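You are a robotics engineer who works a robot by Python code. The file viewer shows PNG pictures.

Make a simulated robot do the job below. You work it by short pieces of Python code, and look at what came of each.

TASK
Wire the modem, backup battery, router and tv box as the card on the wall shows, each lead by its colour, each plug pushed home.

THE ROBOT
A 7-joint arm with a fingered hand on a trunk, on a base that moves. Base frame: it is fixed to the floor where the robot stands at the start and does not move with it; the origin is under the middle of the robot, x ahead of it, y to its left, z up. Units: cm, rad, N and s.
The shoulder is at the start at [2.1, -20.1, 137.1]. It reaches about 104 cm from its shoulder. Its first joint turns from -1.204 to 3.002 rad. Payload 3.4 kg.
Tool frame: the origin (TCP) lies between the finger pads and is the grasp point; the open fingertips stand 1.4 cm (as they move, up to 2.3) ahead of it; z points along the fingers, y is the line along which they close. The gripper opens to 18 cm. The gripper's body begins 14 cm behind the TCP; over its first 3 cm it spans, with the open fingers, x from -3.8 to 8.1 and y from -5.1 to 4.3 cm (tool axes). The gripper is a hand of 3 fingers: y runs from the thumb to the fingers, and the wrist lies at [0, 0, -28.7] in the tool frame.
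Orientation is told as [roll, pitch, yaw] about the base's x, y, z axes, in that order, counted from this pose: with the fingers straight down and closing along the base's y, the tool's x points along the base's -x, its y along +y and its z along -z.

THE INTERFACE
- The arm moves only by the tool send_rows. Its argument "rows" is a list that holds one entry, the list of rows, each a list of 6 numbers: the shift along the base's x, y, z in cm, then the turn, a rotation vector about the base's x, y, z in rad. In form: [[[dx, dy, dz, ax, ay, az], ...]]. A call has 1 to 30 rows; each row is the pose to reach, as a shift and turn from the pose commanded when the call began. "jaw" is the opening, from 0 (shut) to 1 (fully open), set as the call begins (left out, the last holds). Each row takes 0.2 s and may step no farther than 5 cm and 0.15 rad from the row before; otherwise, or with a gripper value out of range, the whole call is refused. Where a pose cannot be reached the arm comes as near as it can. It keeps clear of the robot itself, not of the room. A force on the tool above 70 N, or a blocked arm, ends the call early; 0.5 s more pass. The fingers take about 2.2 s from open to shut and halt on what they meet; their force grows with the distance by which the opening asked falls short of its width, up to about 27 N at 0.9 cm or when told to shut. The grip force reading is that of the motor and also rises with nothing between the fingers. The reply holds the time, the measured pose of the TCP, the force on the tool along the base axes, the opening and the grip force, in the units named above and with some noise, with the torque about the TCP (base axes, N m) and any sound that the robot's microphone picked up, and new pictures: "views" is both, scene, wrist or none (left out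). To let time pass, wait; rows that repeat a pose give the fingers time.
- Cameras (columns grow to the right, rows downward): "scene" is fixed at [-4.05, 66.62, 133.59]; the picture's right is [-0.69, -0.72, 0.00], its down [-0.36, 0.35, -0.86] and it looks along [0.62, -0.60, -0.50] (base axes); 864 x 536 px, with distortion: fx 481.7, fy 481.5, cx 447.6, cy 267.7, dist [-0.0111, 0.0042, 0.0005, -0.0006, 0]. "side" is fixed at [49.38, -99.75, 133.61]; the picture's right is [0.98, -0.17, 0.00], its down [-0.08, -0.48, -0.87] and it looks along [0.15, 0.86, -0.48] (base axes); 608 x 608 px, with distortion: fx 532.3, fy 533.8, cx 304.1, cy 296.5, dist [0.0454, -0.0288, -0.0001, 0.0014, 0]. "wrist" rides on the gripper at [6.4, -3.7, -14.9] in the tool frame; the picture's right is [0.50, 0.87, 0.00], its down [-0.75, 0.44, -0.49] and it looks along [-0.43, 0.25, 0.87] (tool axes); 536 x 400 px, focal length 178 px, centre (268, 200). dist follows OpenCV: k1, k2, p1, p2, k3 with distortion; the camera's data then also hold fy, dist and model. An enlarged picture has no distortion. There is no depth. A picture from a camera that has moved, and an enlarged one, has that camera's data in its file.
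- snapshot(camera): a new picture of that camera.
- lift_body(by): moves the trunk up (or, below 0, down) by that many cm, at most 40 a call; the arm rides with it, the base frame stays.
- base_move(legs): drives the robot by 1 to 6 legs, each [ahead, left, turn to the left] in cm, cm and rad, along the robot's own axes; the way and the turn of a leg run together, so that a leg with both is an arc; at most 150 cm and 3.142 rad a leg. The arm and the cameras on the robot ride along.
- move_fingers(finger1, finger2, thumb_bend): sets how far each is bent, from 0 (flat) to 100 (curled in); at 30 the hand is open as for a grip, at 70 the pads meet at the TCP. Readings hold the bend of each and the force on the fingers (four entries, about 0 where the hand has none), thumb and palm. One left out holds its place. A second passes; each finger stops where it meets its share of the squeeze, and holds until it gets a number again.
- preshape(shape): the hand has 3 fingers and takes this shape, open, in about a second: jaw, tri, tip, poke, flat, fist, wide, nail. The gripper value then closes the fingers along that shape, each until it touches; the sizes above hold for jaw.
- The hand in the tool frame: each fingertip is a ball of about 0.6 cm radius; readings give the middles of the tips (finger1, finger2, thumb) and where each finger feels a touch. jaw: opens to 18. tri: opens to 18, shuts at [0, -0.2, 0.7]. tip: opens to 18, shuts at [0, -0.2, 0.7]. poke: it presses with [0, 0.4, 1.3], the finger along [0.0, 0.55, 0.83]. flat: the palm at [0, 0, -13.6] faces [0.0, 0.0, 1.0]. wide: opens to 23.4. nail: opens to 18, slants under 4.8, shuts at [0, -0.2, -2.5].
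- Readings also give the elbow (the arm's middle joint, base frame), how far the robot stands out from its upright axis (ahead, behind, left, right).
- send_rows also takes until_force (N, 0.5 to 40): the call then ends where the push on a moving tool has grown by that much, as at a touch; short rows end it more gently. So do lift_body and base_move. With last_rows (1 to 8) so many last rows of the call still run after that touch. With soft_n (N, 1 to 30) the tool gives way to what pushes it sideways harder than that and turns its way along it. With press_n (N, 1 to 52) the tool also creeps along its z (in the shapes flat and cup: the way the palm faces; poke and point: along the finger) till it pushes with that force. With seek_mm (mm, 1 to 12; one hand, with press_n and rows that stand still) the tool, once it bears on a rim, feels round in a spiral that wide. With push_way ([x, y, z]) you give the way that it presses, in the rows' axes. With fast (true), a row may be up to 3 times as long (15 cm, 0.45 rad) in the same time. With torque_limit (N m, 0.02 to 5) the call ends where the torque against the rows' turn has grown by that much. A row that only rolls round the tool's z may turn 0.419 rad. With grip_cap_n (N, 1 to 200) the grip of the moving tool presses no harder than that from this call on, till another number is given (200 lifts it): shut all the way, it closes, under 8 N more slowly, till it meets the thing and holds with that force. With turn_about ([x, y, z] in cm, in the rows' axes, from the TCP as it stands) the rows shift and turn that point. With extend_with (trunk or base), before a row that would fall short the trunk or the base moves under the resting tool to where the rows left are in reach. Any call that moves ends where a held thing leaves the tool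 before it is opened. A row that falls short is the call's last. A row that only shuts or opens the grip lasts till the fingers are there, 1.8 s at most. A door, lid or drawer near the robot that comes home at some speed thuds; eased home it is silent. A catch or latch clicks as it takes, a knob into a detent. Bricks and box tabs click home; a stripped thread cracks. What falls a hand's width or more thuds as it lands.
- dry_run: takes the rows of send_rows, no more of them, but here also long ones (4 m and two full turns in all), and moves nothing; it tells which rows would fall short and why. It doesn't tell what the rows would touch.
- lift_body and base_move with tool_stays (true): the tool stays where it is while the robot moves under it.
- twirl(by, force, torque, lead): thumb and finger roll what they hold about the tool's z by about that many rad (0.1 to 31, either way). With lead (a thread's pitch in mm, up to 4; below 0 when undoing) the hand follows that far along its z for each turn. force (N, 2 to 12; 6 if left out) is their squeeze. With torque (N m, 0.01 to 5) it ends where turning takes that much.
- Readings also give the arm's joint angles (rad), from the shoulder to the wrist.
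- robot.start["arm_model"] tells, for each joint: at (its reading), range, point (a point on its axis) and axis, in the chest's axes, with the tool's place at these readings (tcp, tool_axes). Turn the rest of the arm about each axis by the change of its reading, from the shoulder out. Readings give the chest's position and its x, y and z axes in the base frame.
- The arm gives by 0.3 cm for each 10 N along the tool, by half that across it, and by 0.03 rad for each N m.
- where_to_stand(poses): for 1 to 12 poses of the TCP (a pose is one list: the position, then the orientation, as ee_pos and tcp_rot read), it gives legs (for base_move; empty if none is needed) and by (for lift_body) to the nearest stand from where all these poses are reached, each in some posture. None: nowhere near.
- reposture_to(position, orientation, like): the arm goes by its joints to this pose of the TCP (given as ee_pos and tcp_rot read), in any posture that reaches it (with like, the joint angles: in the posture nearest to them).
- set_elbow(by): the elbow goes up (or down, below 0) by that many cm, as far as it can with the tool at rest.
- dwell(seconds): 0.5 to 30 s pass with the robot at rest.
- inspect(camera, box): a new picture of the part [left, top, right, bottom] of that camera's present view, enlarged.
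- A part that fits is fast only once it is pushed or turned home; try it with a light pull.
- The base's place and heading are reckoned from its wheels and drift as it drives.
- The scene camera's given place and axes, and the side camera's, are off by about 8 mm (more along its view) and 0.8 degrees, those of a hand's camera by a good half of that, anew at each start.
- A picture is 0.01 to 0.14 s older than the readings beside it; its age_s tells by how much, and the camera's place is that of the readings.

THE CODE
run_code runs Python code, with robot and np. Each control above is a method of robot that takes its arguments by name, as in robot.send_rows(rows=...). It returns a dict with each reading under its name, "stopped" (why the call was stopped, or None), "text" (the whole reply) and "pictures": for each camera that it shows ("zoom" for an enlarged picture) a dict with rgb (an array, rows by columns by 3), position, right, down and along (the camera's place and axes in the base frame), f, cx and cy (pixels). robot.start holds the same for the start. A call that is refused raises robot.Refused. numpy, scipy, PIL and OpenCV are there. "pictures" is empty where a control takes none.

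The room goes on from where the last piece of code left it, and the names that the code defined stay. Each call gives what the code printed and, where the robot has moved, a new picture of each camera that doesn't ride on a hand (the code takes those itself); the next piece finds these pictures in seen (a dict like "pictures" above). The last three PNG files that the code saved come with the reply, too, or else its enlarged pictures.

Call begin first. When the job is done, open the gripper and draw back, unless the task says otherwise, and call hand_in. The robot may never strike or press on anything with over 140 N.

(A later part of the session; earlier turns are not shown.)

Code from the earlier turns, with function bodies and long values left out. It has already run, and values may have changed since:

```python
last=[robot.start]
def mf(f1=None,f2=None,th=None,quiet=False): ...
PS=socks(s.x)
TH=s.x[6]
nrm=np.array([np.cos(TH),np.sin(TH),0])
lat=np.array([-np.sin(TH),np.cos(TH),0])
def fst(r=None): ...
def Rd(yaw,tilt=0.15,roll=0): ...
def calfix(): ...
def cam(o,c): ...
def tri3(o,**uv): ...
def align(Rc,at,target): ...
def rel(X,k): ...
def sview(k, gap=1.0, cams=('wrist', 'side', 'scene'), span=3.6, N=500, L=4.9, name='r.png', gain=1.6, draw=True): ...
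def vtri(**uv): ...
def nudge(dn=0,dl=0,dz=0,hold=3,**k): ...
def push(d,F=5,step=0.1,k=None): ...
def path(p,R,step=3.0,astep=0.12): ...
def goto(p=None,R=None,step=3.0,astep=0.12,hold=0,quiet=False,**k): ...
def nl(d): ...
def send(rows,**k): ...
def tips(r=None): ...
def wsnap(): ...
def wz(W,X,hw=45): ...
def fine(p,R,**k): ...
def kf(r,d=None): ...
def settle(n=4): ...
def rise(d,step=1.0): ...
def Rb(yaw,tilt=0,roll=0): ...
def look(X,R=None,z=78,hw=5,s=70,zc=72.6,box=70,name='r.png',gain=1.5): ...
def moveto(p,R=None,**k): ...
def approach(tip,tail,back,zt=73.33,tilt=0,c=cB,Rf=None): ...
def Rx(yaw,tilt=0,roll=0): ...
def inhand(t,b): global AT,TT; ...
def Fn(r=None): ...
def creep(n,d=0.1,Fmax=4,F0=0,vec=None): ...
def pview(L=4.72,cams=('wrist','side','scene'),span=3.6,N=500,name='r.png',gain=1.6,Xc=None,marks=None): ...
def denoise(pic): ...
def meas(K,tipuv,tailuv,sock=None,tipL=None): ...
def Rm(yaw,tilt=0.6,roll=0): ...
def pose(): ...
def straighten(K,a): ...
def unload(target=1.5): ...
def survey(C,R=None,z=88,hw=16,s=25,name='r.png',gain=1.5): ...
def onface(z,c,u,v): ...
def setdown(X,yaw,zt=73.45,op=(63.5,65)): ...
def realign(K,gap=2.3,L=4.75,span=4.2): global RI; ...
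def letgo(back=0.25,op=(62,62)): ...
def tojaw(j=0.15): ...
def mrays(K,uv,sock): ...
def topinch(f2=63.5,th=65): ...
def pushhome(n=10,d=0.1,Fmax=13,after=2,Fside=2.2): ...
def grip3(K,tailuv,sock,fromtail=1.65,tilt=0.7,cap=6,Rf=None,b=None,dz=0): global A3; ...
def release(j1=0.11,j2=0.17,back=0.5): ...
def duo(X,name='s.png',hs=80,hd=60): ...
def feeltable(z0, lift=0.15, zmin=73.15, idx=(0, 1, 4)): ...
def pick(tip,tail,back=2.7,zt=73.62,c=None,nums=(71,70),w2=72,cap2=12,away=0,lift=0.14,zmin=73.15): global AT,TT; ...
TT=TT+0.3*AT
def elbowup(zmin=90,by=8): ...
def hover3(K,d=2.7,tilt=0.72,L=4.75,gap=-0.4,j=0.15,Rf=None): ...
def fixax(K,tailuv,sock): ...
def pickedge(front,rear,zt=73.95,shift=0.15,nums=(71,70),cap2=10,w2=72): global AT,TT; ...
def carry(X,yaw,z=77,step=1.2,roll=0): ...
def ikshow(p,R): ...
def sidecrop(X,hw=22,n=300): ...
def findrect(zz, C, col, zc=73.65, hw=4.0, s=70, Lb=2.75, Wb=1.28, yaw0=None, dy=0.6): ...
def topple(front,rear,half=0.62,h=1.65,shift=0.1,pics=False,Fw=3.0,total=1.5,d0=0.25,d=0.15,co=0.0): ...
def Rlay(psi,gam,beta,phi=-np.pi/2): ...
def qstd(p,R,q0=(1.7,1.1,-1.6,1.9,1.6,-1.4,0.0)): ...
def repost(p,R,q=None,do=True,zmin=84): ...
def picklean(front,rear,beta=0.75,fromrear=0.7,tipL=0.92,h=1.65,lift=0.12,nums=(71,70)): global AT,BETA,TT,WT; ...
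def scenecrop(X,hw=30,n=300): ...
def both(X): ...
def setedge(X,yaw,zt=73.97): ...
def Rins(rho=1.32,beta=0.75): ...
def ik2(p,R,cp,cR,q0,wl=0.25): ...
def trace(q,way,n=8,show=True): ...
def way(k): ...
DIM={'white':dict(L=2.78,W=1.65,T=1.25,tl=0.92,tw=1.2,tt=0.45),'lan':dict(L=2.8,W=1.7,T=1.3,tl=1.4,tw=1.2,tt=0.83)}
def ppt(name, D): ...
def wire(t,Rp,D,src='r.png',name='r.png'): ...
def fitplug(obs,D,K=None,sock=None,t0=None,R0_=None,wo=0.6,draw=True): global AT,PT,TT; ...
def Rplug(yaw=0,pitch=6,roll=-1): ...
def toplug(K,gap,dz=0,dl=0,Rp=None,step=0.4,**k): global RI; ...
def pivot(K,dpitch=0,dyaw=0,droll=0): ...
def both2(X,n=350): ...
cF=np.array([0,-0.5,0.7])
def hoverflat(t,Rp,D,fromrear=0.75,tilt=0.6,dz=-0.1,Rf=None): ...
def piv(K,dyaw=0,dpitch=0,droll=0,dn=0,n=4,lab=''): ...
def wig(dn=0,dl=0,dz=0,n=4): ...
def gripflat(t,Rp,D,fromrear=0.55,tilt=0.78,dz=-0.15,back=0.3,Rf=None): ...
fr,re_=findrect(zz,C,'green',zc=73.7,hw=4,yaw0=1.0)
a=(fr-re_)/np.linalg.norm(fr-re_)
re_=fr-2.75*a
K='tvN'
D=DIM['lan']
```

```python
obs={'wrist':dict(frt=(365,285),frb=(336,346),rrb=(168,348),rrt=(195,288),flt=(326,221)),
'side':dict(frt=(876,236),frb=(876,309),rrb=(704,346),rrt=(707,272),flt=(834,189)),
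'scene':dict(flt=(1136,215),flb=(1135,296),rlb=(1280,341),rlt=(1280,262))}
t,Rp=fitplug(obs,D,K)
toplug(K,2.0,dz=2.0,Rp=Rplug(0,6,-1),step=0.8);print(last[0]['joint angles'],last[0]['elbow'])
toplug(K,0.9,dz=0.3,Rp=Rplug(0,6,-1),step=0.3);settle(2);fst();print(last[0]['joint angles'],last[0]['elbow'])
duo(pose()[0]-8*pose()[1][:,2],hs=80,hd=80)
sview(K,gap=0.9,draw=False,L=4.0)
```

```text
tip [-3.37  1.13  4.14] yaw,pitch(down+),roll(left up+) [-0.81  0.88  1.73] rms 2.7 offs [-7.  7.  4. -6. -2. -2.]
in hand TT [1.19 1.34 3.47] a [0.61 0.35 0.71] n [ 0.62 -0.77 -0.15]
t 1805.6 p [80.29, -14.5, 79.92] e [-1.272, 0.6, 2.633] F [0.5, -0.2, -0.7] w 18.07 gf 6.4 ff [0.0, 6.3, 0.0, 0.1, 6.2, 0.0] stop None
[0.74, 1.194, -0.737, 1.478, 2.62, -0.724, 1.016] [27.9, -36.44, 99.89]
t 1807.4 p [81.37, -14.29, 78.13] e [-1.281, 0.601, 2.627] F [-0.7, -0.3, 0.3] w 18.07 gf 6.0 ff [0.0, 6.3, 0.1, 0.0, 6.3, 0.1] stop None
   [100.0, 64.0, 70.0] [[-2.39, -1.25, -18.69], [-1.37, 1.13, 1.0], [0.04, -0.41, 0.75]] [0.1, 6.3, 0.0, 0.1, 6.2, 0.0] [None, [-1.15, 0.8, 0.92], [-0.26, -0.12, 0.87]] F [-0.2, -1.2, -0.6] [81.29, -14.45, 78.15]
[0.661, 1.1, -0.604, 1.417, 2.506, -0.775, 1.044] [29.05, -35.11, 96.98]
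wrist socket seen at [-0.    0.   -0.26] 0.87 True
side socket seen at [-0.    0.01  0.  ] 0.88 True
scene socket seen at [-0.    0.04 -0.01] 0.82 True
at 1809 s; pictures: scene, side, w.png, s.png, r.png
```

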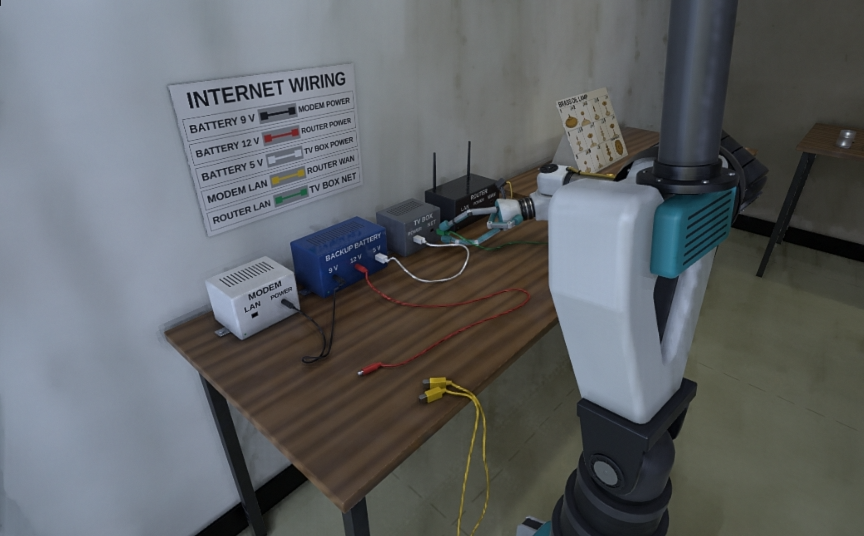

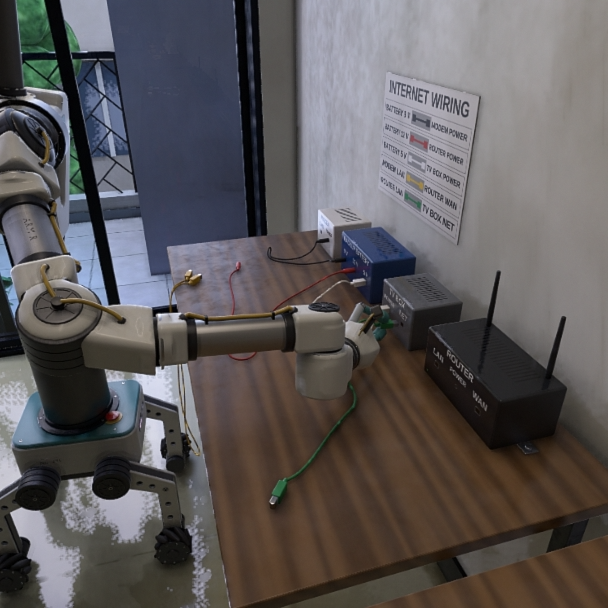

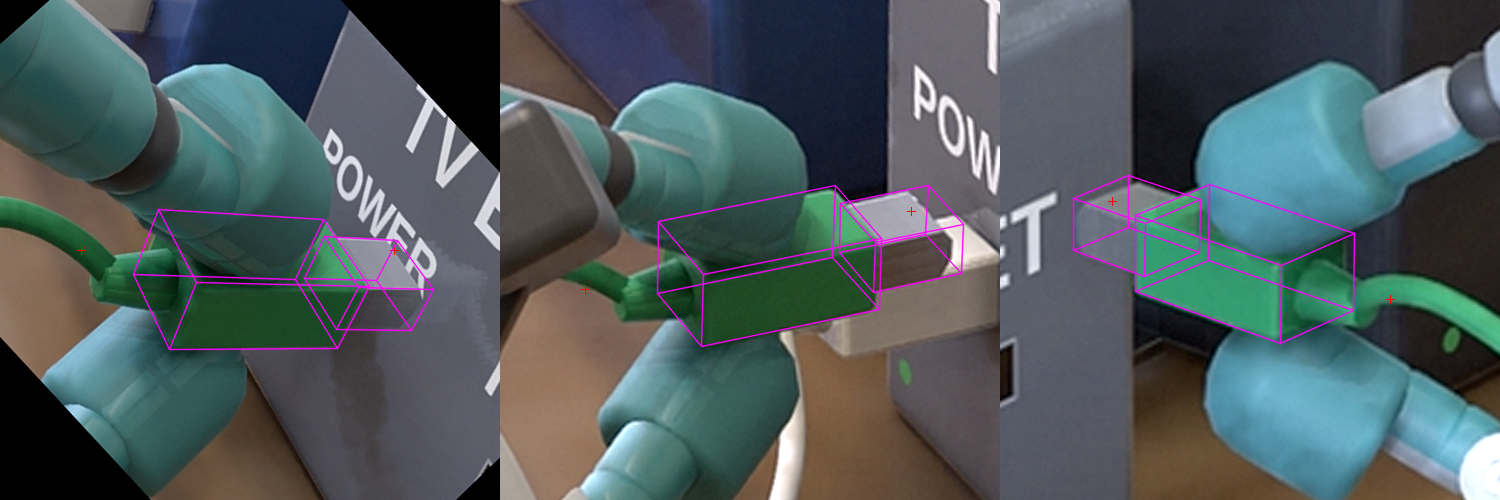

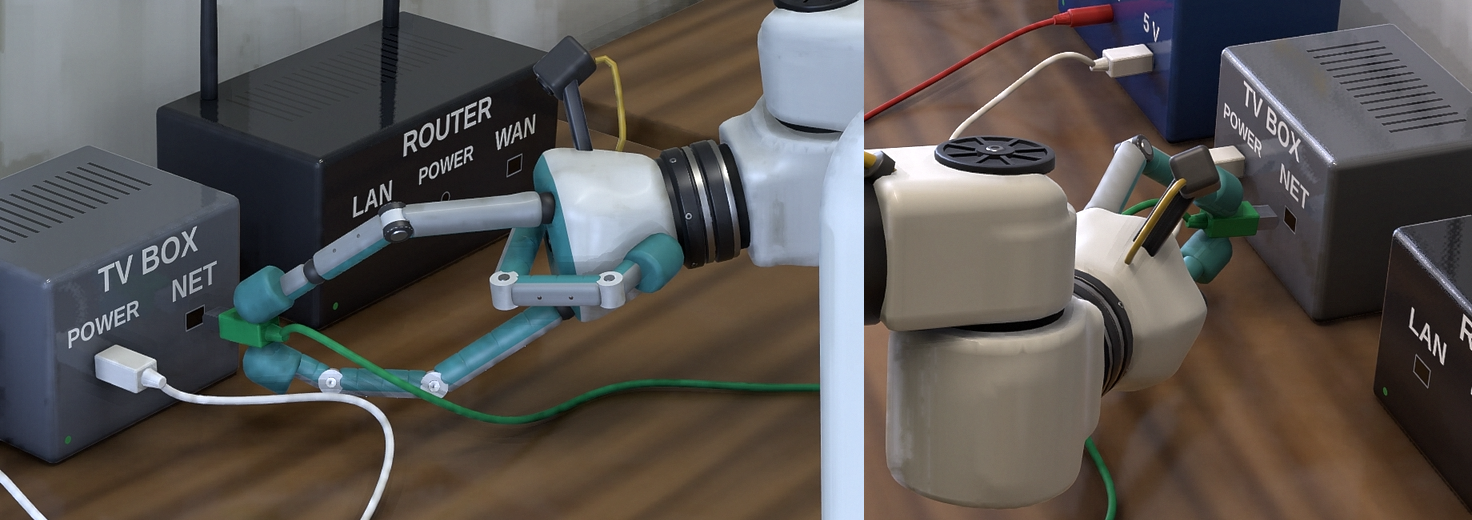

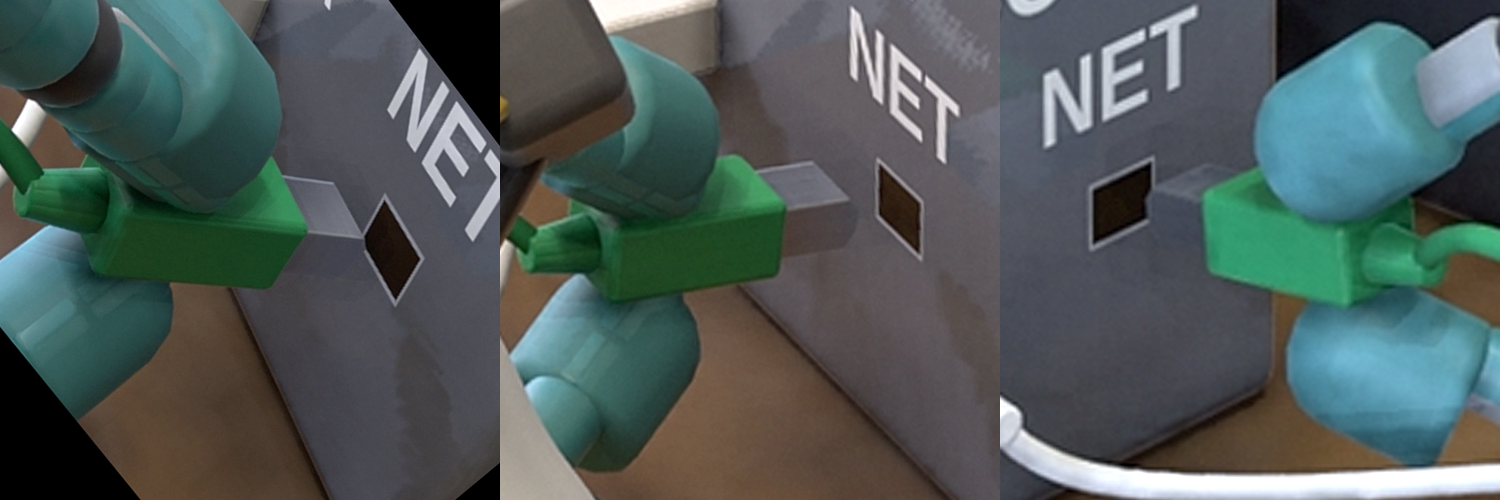

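```python
DIM['lan']['tl']=1.35
obs={'wrist':dict(frt=(307,228),frb=(269,287),rrb=(97,273),rrt=(132,213),flt=(274,160)),
'side':dict(frt=(783,204),frb=(779,275),rrb=(612,303),rrt=(620,230),flt=(740,154)),
'scene':dict(flt=(1203,191),flb=(1207,271),rlb=(1348,307),rlt=(1343,232))}
sock={'wrist':(391,250),'side':(899.5,208.5),'scene':(1121.5,203)}
t,Rp=fitplug(obs,D,K,sock=sock)
toplug(K,0.35,dz=0.02,Rp=Rplug(0,4.5,-0.5),step=0.2,hold=2);fst();p,R=pose();print(rel(p+R@TT,K),Fn())
sview(K,gap=0.3,draw=False,L=4.0)
```

```text
tip [-0.95 -0.03  0.41] yaw,pitch(down+),roll(left up+) [-0.81  5.95  0.32] rms 2.6 offs [-0. -0.  1.  0.  0.  0.]
in hand TT [1.2  1.23 3.37] a [0.61 0.36 0.7 ] n [ 0.64 -0.75 -0.17]
t 1810.5 p [81.93, -14.3, 77.51] e [-1.285, 0.627, 2.645] F [0.4, 0.4, 0.2] w 18.07 gf 6.6 ff [0.0, 6.3, 0.0, 0.0, 6.1, 0.0] stop None
   [100.0, 64.0, 70.0] [[-2.39, -1.25, -18.69], [-1.37, 1.13, 1.0], [0.04, -0.41, 0.75]] [0.0, 6.3, 0.0, 0.0, 6.1, 0.0] [None, [-1.23, 0.88, 0.86], [-0.4, -0.02, 0.77]] F [0.4, 0.4, 0.2] [81.93, -14.3, 77.51]
[-0.36  0.02 -0.02] [0.41 0.12 0.02]
wrist socket seen at [ 0.    0.06 -0.3 ] 0.72 False
side socket seen at [-0.  0. -0.] 0.68 False
scene socket seen at [ 0.    0.05 -0.02] 0.65 False
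at 1811 s; pictures: scene, side, w.png, r.png
```

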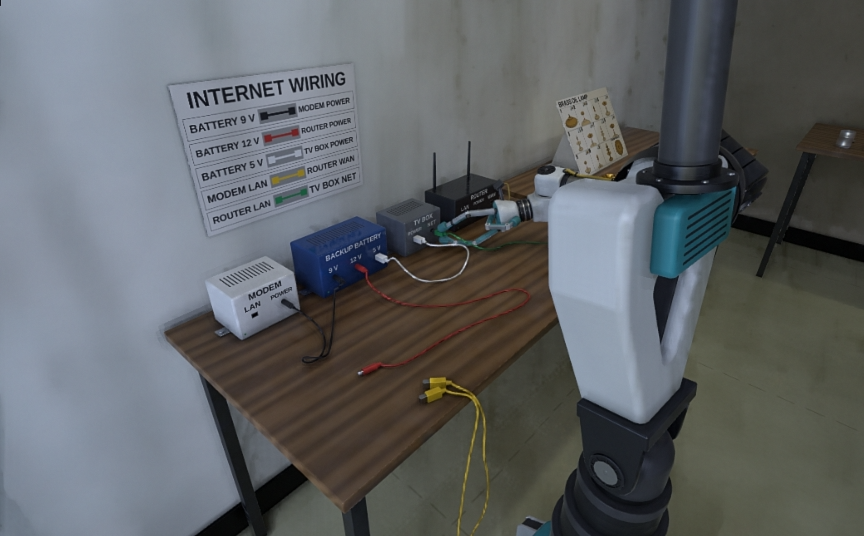

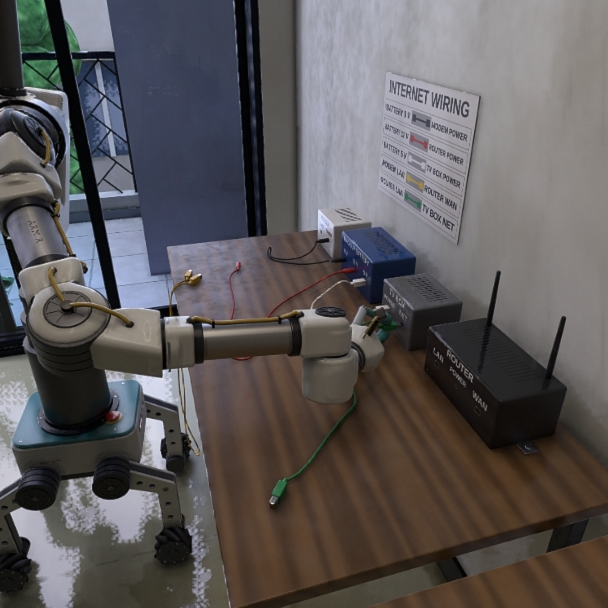

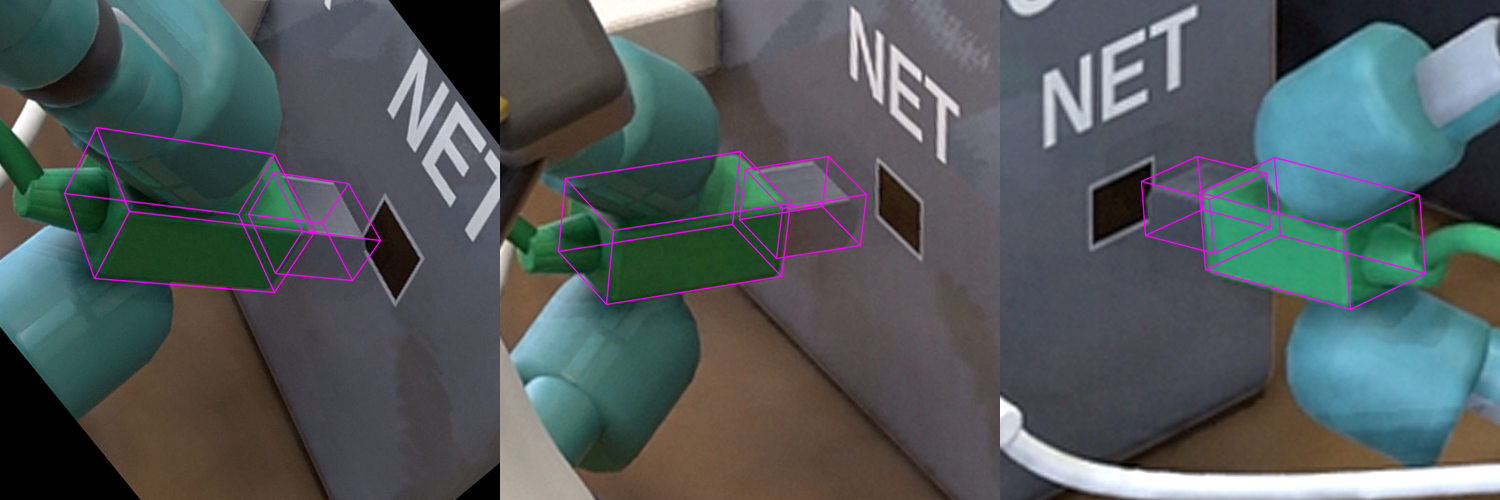

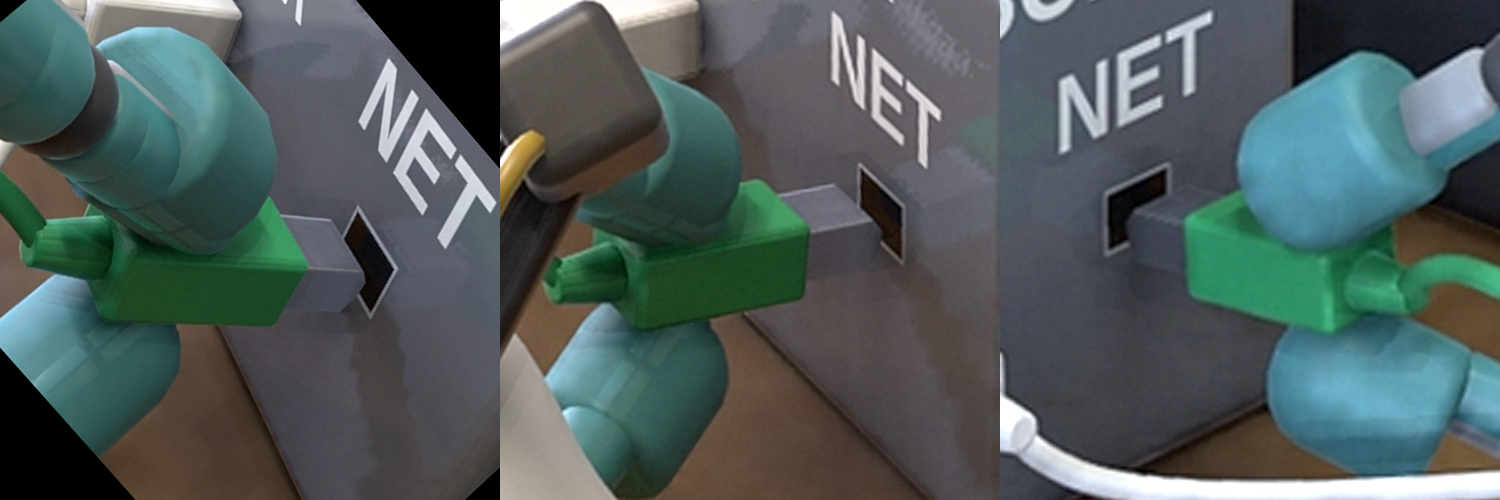

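```python
obs={'wrist':dict(frt=(308,266),frb=(273,325),rrb=(103,319),rrt=(135,258),flt=(270,198)),
'side':dict(frt=(808,229),frb=(804,299),rrb=(637,330),rrt=(644,257),flt=(765,181)),
'scene':dict(flt=(1185,218),flb=(1188,297),rlb=(1332,333),rlt=(1327,258))}
sock={'wrist':(365,262),'side':(881,213.5),'scene':(1137.5,209)}
t,Rp=fitplug(obs,D,K,sock=sock,draw=False);e=rel(t,K)
nudge(0,-e[1],-e[2]+0.03)
creep(14,0.1,Fmax=3.4)
sview(K,gap=-0.4,draw=False,L=4.0)
```

```text
tip [-0.28 -0.03 -0.09] yaw,pitch(down+),roll(left up+) [-0.12  5.33 -0.02] rms 2.4 offs [-1. -0.  1. -0.  0.  0.]
in hand TT [1.24 1.34 3.41] a [0.61 0.38 0.7 ] n [ 0.65 -0.75 -0.16]
t 1811.9 p [82.03, -14.41, 77.75] e [-1.285, 0.627, 2.645] F [0.4, -0.3, -0.3] w 18.07 gf 6.1 ff [0.0, 6.3, 0.1, 0.0, 6.2, 0.1] stop None
0.1 F [ 0.22  0.3  -0.22] [[-1.37, 1.13, 1.0], [0.04, -0.41, 0.75]] [0.1, 6.3, 6.2]  
0.2 F [ 0.09  0.17 -0.35] [[-1.37, 1.13, 1.0], [0.04, -0.41, 0.75]] [0.1, 6.3, 6.2]  
0.3 F [-0.13 -0.06  0.14] [[-1.37, 1.13, 1.0], [0.04, -0.41, 0.75]] [0.1, 6.3, 6.2]  
0.4 F [ 0.15  0.03 -0.61] [[-1.37, 1.13, 1.0], [0.04, -0.41, 0.75]] [0.1, 6.3, 6.3]  
0.5 F [0.19 0.35 0.07] [[-1.49, 1.08, 0.99], [0.04, -0.41, 0.75]] [0.0, 6.2, 6.2]  
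0.6 F [-0.02 -0.07 -0.29] [[-1.49, 1.08, 0.99], [0.04, -0.41, 0.75]] [0.0, 6.4, 6.1]  
0.7 F [-1.19 -0.24  0.05] [[-1.49, 1.08, 0.99], [0.04, -0.41, 0.75]] [0.0, 6.3, 6.1]  
0.8 F [-3.01 -0.65  0.38] [[-1.49, 1.08, 0.99], [0.04, -0.41, 0.75]] [0.1, 6.4, 6.0]  
0.9 F [-4.37 -0.65 -0.27] [[-1.49, 1.08, 0.99], [0.04, -0.41, 0.75]] [0.1, 6.3, 5.8]  
wrist socket seen at [-0.   -0.25 -0.1 ] 0.29 False
side socket seen at [ 0.   -0.53 -0.02] 0.32 False
scene socket seen at [-0.    0.03 -0.02] 0.43 False
at 1819 s; pictures: scene, side, r.png
```

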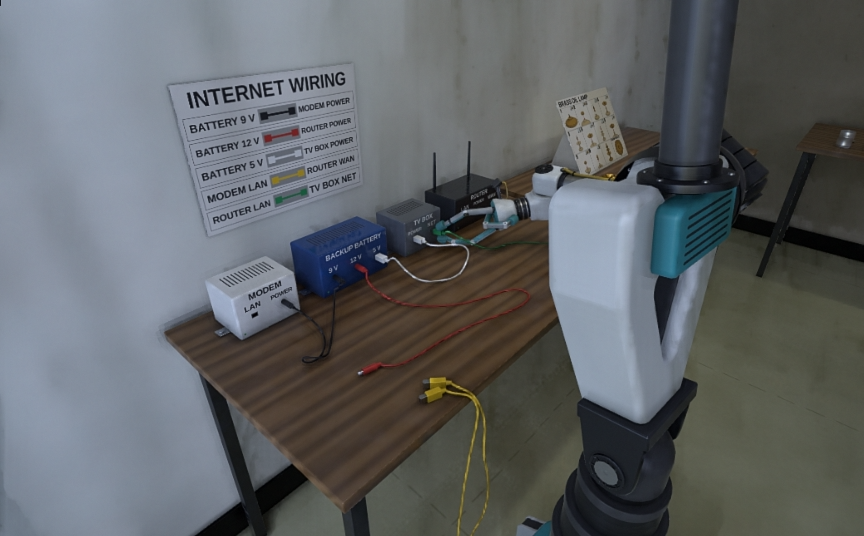

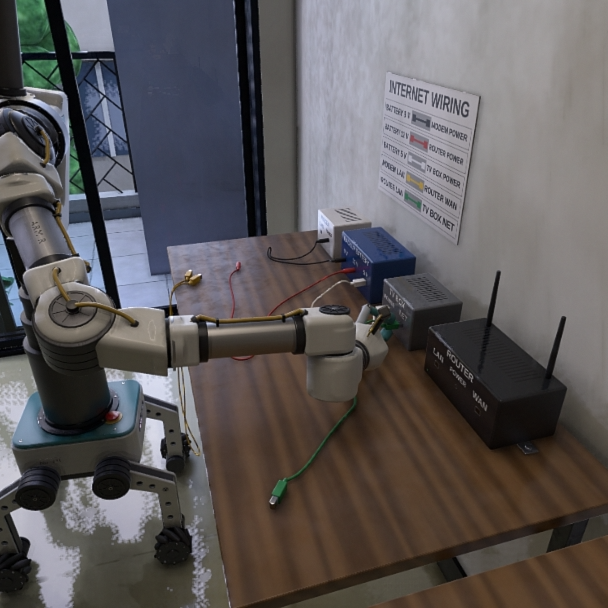

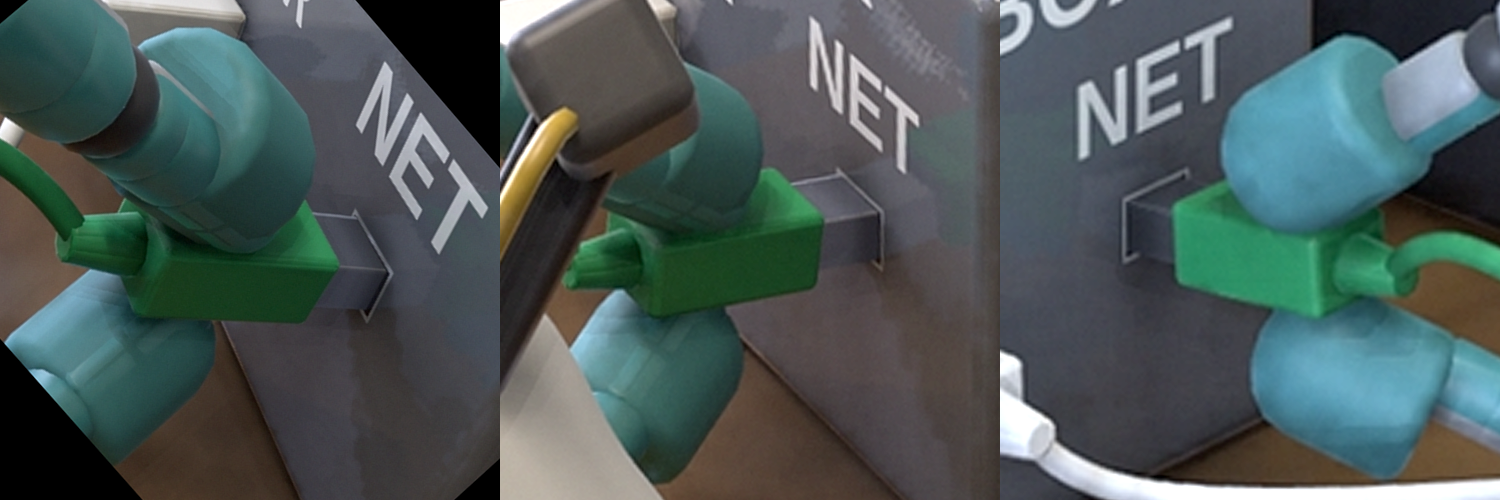

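```python
wig(0,0,-0.1);piv(K,0,-1.5,0);wig(0,0,-0.1);fst()
creep(6,0.08,Fmax=5.0)
sview(K,gap=-0.4,draw=False,L=4.0)
```

```text
(0, 0, -0.1) [-3.98 -0.58  0.79] [0.0, 6.0, 6.4]  
 (0, -1.5, 0, 0) [-2.35 -0.04  0.52]  
(0, 0, -0.1) [-2.65 -0.34  0.61] [0.0, 6.0, 6.7]  
   [100.0, 64.0, 70.0] [[-2.39, -1.25, -18.69], [-1.49, 1.08, 0.99], [0.04, -0.41, 0.75]] [0.0, 6.0, 0.0, 0.0, 6.7, 0.0] [None, [-1.21, 0.77, 0.87], [-0.27, -0.12, 0.85]] F [-2.5, -0.5, 1.5] [82.74, -14.22, 77.53]
0.08 F [-2.75 -0.16  1.19] [[-1.49, 1.08, 0.99], [0.04, -0.41, 0.75]] [0.0, 5.8, 6.7]  
0.16 F [-4.2  -0.3   1.15] [[-1.49, 1.08, 0.99], [0.04, -0.41, 0.75]] [0.1, 5.9, 6.9]  
0.24 F [-3.48 -0.13  0.97] [[-1.49, 1.08, 0.99], [0.04, -0.41, 0.75]] [0.1, 6.0, 6.6]  
0.32 F [-3.62 -0.06  1.01] [[-1.49, 1.08, 0.99], [0.04, -0.41, 0.75]] [0.1, 6.0, 6.8]  
0.4 F [-5.21 -0.44  0.14] [[-1.49, 1.08, 0.99], [0.04, -0.41, 0.75]] [0.0, 6.1, 6.5]  
wrist socket seen at [ 0.   -0.05  0.78] 0.34 False
side socket seen at [ 0.   -0.49 -0.02] 0.28 False
scene socket seen at [ 0.    0.03 -0.02] 0.32 False
at 1826 s; pictures: scene, side, r.png
```

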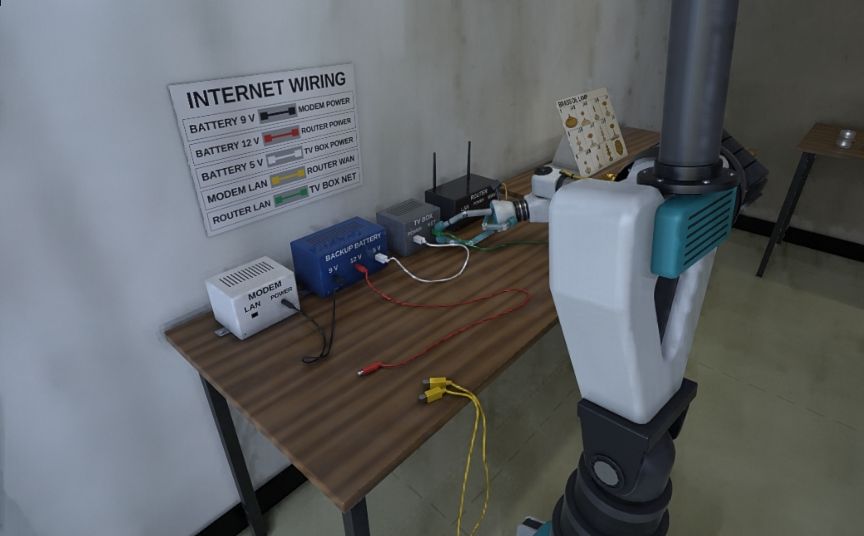

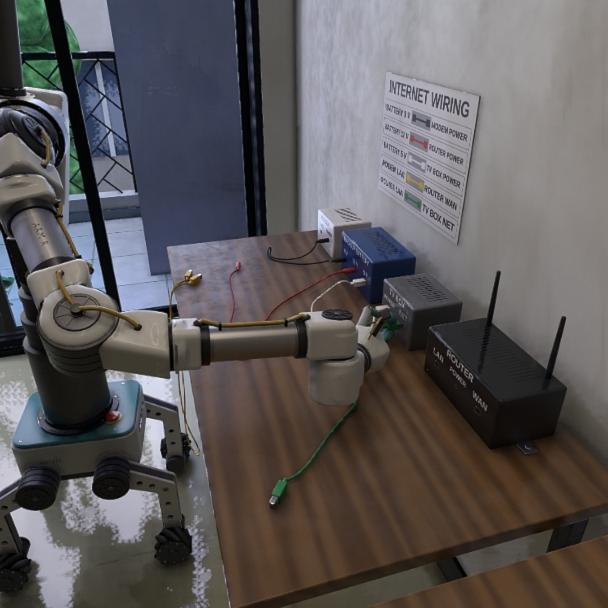

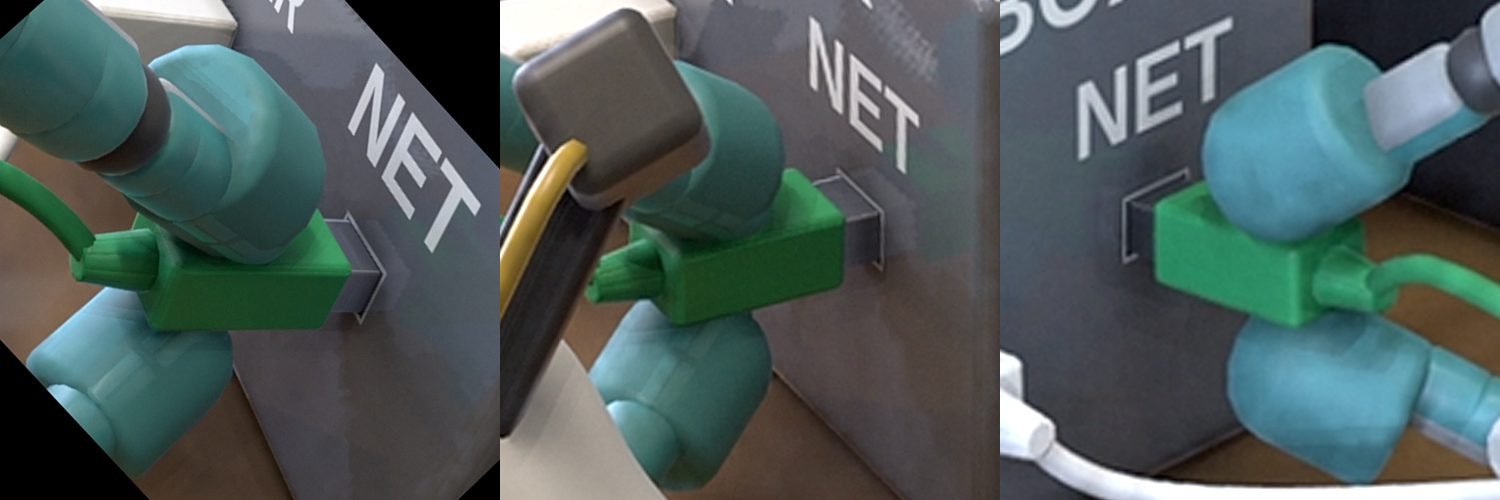

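```python
pushhome(7,d=0.08,Fmax=7.5,Fside=2.5)
sview(K,gap=-0.4,draw=False,L=4.0)
```

```text
0.08 F [-5.79 -0.77  0.86] [[-1.49, 1.08, 0.99], [0.04, -0.41, 0.75]] [0.1, 6.0, 6.7]  
0.16 F [-6.32 -0.7   0.56] [[-1.49, 1.08, 0.99], [0.04, -0.41, 0.75]] [0.0, 6.2, 6.5]  
0.24 F [-6.97 -0.64  0.04] [[-1.49, 1.08, 0.99], [0.04, -0.41, 0.75]] [0.1, 6.2, 6.1]  
0.32 F [-7.56 -1.31  1.02] [[-1.56, 1.0, 1.04], [0.04, -0.41, 0.75]] [0.0, 6.1, 6.7]  
wrist socket seen at [ 0.   -0.19 -0.14] 0.23 False
side socket seen at [ 0.    0.01 -0.02] 0.31 False
scene socket seen at [-0.    0.03 -0.02] 0.25 False
at 1829 s; pictures: scene, side, r.png
```

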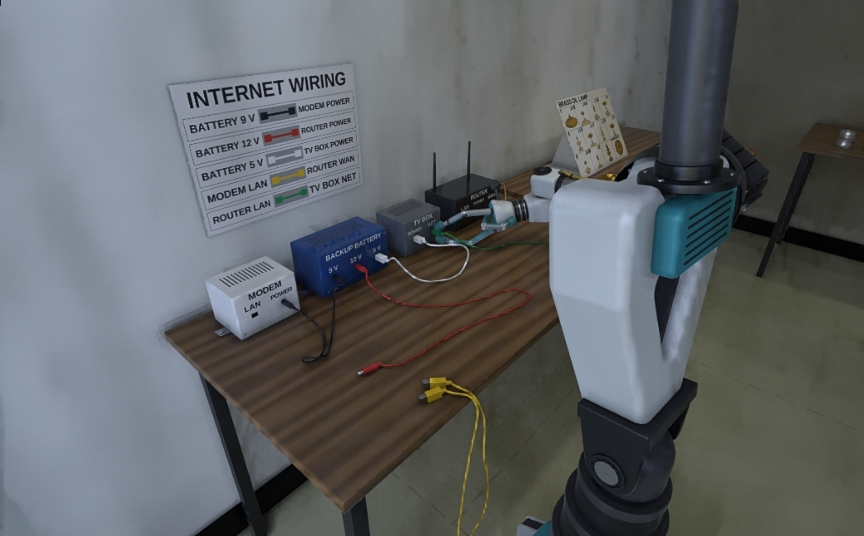

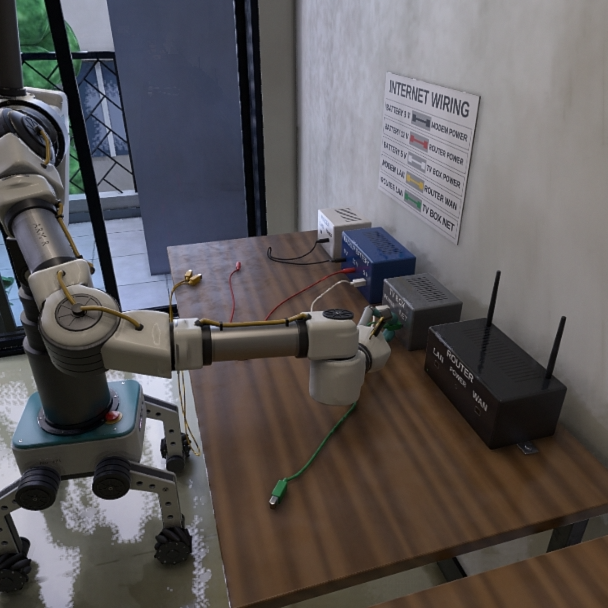

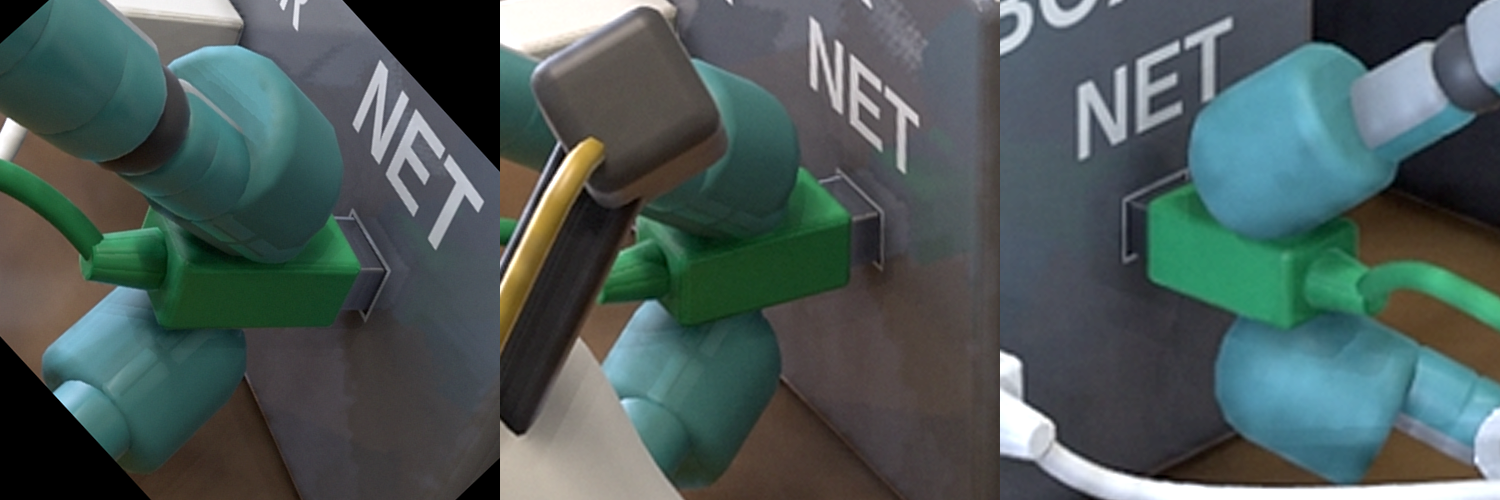

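```python
def letgoflat():
    unload(-1.0);send([[0]*6]*2,grip_cap_n=6)
    b=last[0]['bend'];mf(None,b[1]+0.3,69);mf(None,min(b[1]-0.7,63.7),67.5);mf(None,63,66)
    moveto(pose()[0]-1.6*lat+[0,0,0.15],None,step=0.4);fst()
    moveto(pose()[0]-2.6*lat+[0,0,0.7],None,step=0.5);fst()
letgoflat()
duo(pose()[0]-4*pose()[1][:,2],hs=70,hd=70)
```

```text
backed 0.4 [-0.23 -0.66  1.03] None
[100.0, 65.0, 69.0] [[-2.72, -1.29, -18.67], [-1.57, 1.07, 0.67], [0.06, -1.06, 0.79]] [0.0, 1.9, 0.0, 0.0, 0.0, 0.0] 18.19 0.6 None
[100.0, 63.0, 68.0] [[-2.72, -1.29, -18.67], [-1.95, 1.17, 0.69], [-0.03, -1.24, 0.77]] [0.0, 0.0, 0.0, 0.0, 0.1, 0.1] 18.19 0.1 None
[100.0, 63.0, 67.0] [[-2.72, -1.29, -18.67], [-1.95, 1.17, 0.69], [0.02, -1.47, 0.82]] [0.1, 0.0, 0.0, 0.0, 0.0, 0.0] 18.19 0.0 None
t 1838.1 p [83.26, -15.74, 77.84] e [-1.304, 0.648, 2.631] F [0.9, -1.0, 0.7] w 18.19 gf 0.1 ff [0.0, 0.0, 0.0, 0.1, 0.0, 0.0] stop None
   [100.0, 63.0, 67.0] [[-2.72, -1.29, -18.67], [-1.95, 1.17, 0.69], [0.02, -1.47, 0.82]] [0.0, 0.0, 0.0, 0.1, 0.0, 0.0] None F [0.9, -1.0, 0.7] [83.26, -15.74, 77.84]
t 1839.6 p [83.53, -18.27, 78.28] e [-1.304, 0.648, 2.631] F [-0.4, 0.2, 0.5] w 18.19 gf 0.0 ff [0.0, 0.1, 0.0, 0.0, 0.1, 0.1] stop None
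   [100.0, 63.0, 67.0] [[-2.72, -1.29, -18.67], [-1.95, 1.17, 0.69], [0.02, -1.47, 0.82]] [0.0, 0.1, 0.0, 0.0, 0.1, 0.1] None F [-0.4, 0.2, 0.5] [83.53, -18.27, 78.28]
at 1840 s; pictures: scene, side, s.png
```

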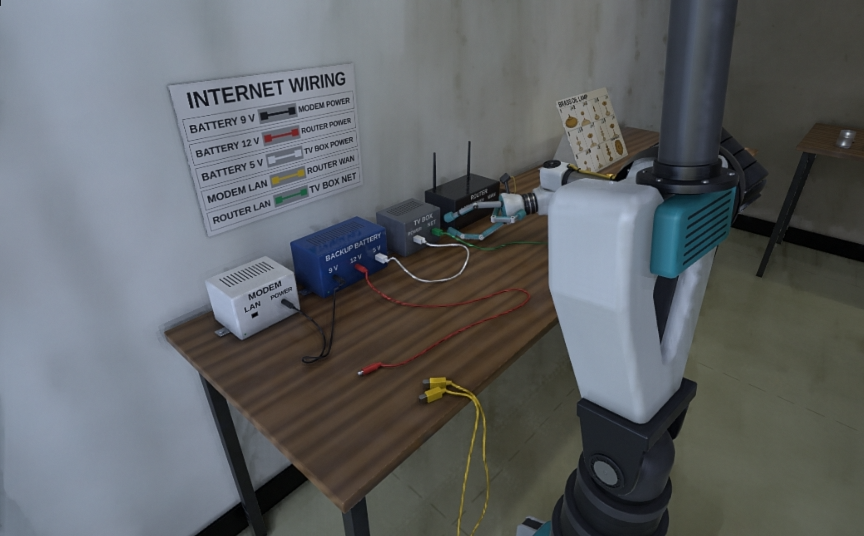

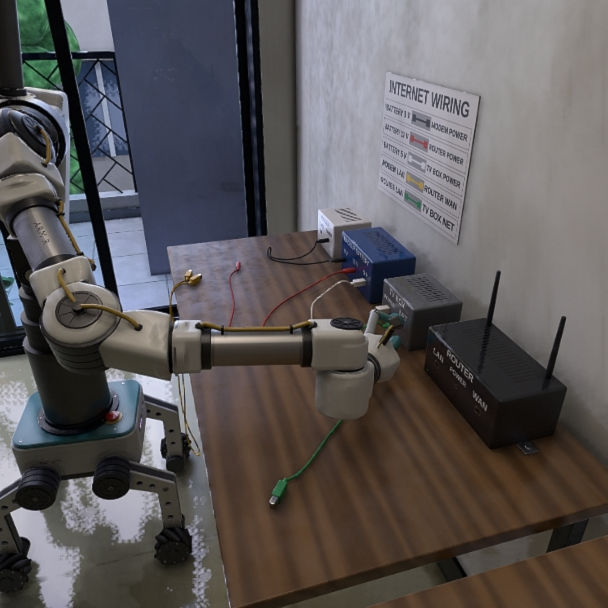

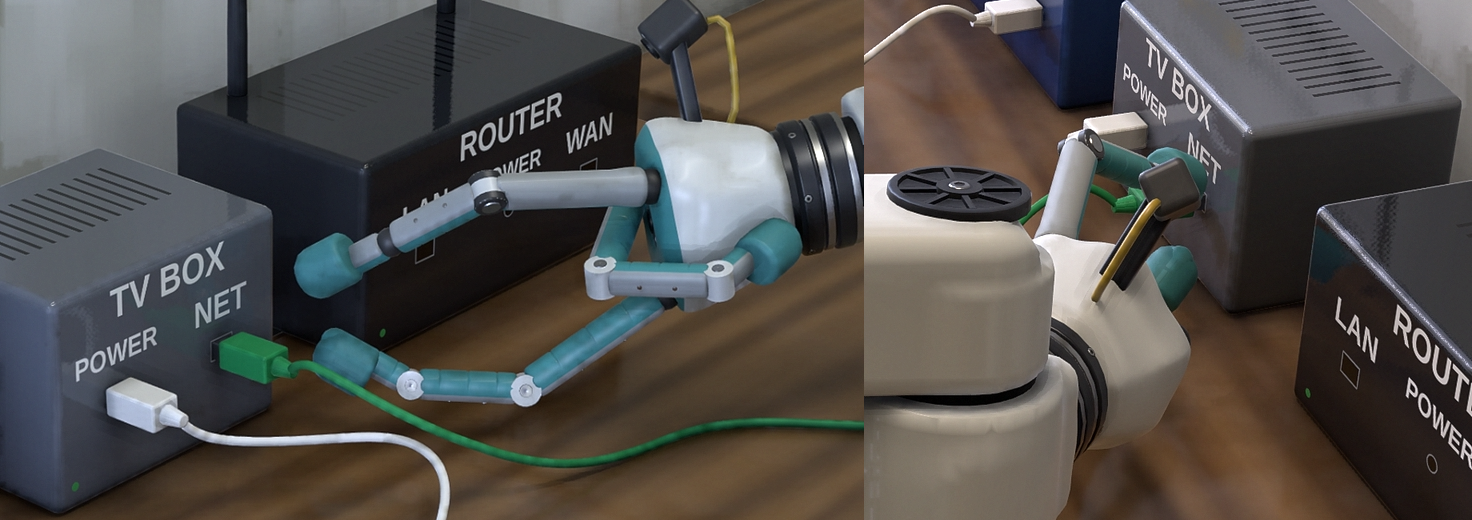

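```python
def tohover(K,d=2.6,tilt=0.76,Rf=None,slide=2.0):
    Rf=Rf or Rm
    moveto(pose()[0]-slide*lat+[0,0,1.0],None,step=0.8)
    rise(9,step=1.5)
    P0=PS[K]-10.5*nrm;P0[2]=90
    moveto(P0-2*lat,Rb(0.9,0.8),step=2,astep=0.1)
    moveto(P0,Rf(TH,0.75),step=2,astep=0.1);print(last[0]['joint angles'],last[0]['elbow'])
    tojaw(0.2)
    R=Rf(TH,tilt);G=PS[K]-d*nrm
    moveto(G-R@cF+[0,0,7]-4*nrm,R);settle(2);moveto(G-R@cF+[0,0,3.4]-0.8*nrm,R,step=1);print(last[0]['joint angles'],last[0]['elbow'])
tohover(K)
duo(PS[K]-5*nrm,hs=60,hd=50)
sview(K,gap=-0.4,draw=False,L=4.0)
```

```text
t 1840.7 p [83.74, -20.11, 79.4] e [-1.304, 0.648, 2.633] F [-0.6, -0.1, 0.2] w 18.19 gf 0.1 ff [0.1, 0.1, 0.1, 0.0, 0.1, 0.1] stop None
t 1846.1 p [75.37, -16.03, 90.04] e [0.454, 0.686, -1.582] F [-0.3, -0.3, 0.1] w 18.19 gf 0.0 ff [0.1, 0.0, 0.1, 0.0, 0.0, 0.1] stop None
t 1852.6 p [75.34, -14.01, 90.1] e [0.003, -0.751, 0.108] F [-0.3, 1.0, 0.0] w 18.19 gf 0.1 ff [0.1, 0.1, 0.0, 0.0, 0.1, 0.0] stop None
[1.047, 1.337, -0.963, 2.313, 0.845, -1.133, -0.642] [27.03, -38.28, 106.16]
   [62.0, 62.0, 62.0] [[2.11, 1.12, 0.7], [-2.12, 1.2, 0.8], [0.03, -2.56, 0.84]] [0.1, 0.0, 0.0, 0.0, 0.0, 0.0] None F [-0.5, 0.3, -1.0] [75.22, -13.92, 90.13]
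t 1858.8 p [78.36, -13.03, 84.09] e [0.001, -0.762, 0.109] F [-0.1, 0.0, -0.9] w 3.52 gf 0.0 ff [0.1, 0.0, 0.1, 0.0, 0.1, 0.0] stop None
t 1861.5 p [81.77, -12.7, 80.36] e [0.003, -0.761, 0.11] F [0.9, 0.7, -0.7] w 3.52 gf 0.1 ff [0.0, 0.1, 0.0, 0.0, 0.0, 0.0] stop None
[0.979, 1.14, -1.075, 2.061, 0.635, -1.005, -0.648] [32.03, -35.59, 100.24]
wrist socket seen at [-0.    0.05  0.51] 0.26 False
side socket seen at [ 0.    0.01 -0.02] 0.29 False
scene socket seen at [-0.    0.6  -0.02] 0.28 False
at 1862 s; pictures: scene, side, s.png, r.png
```

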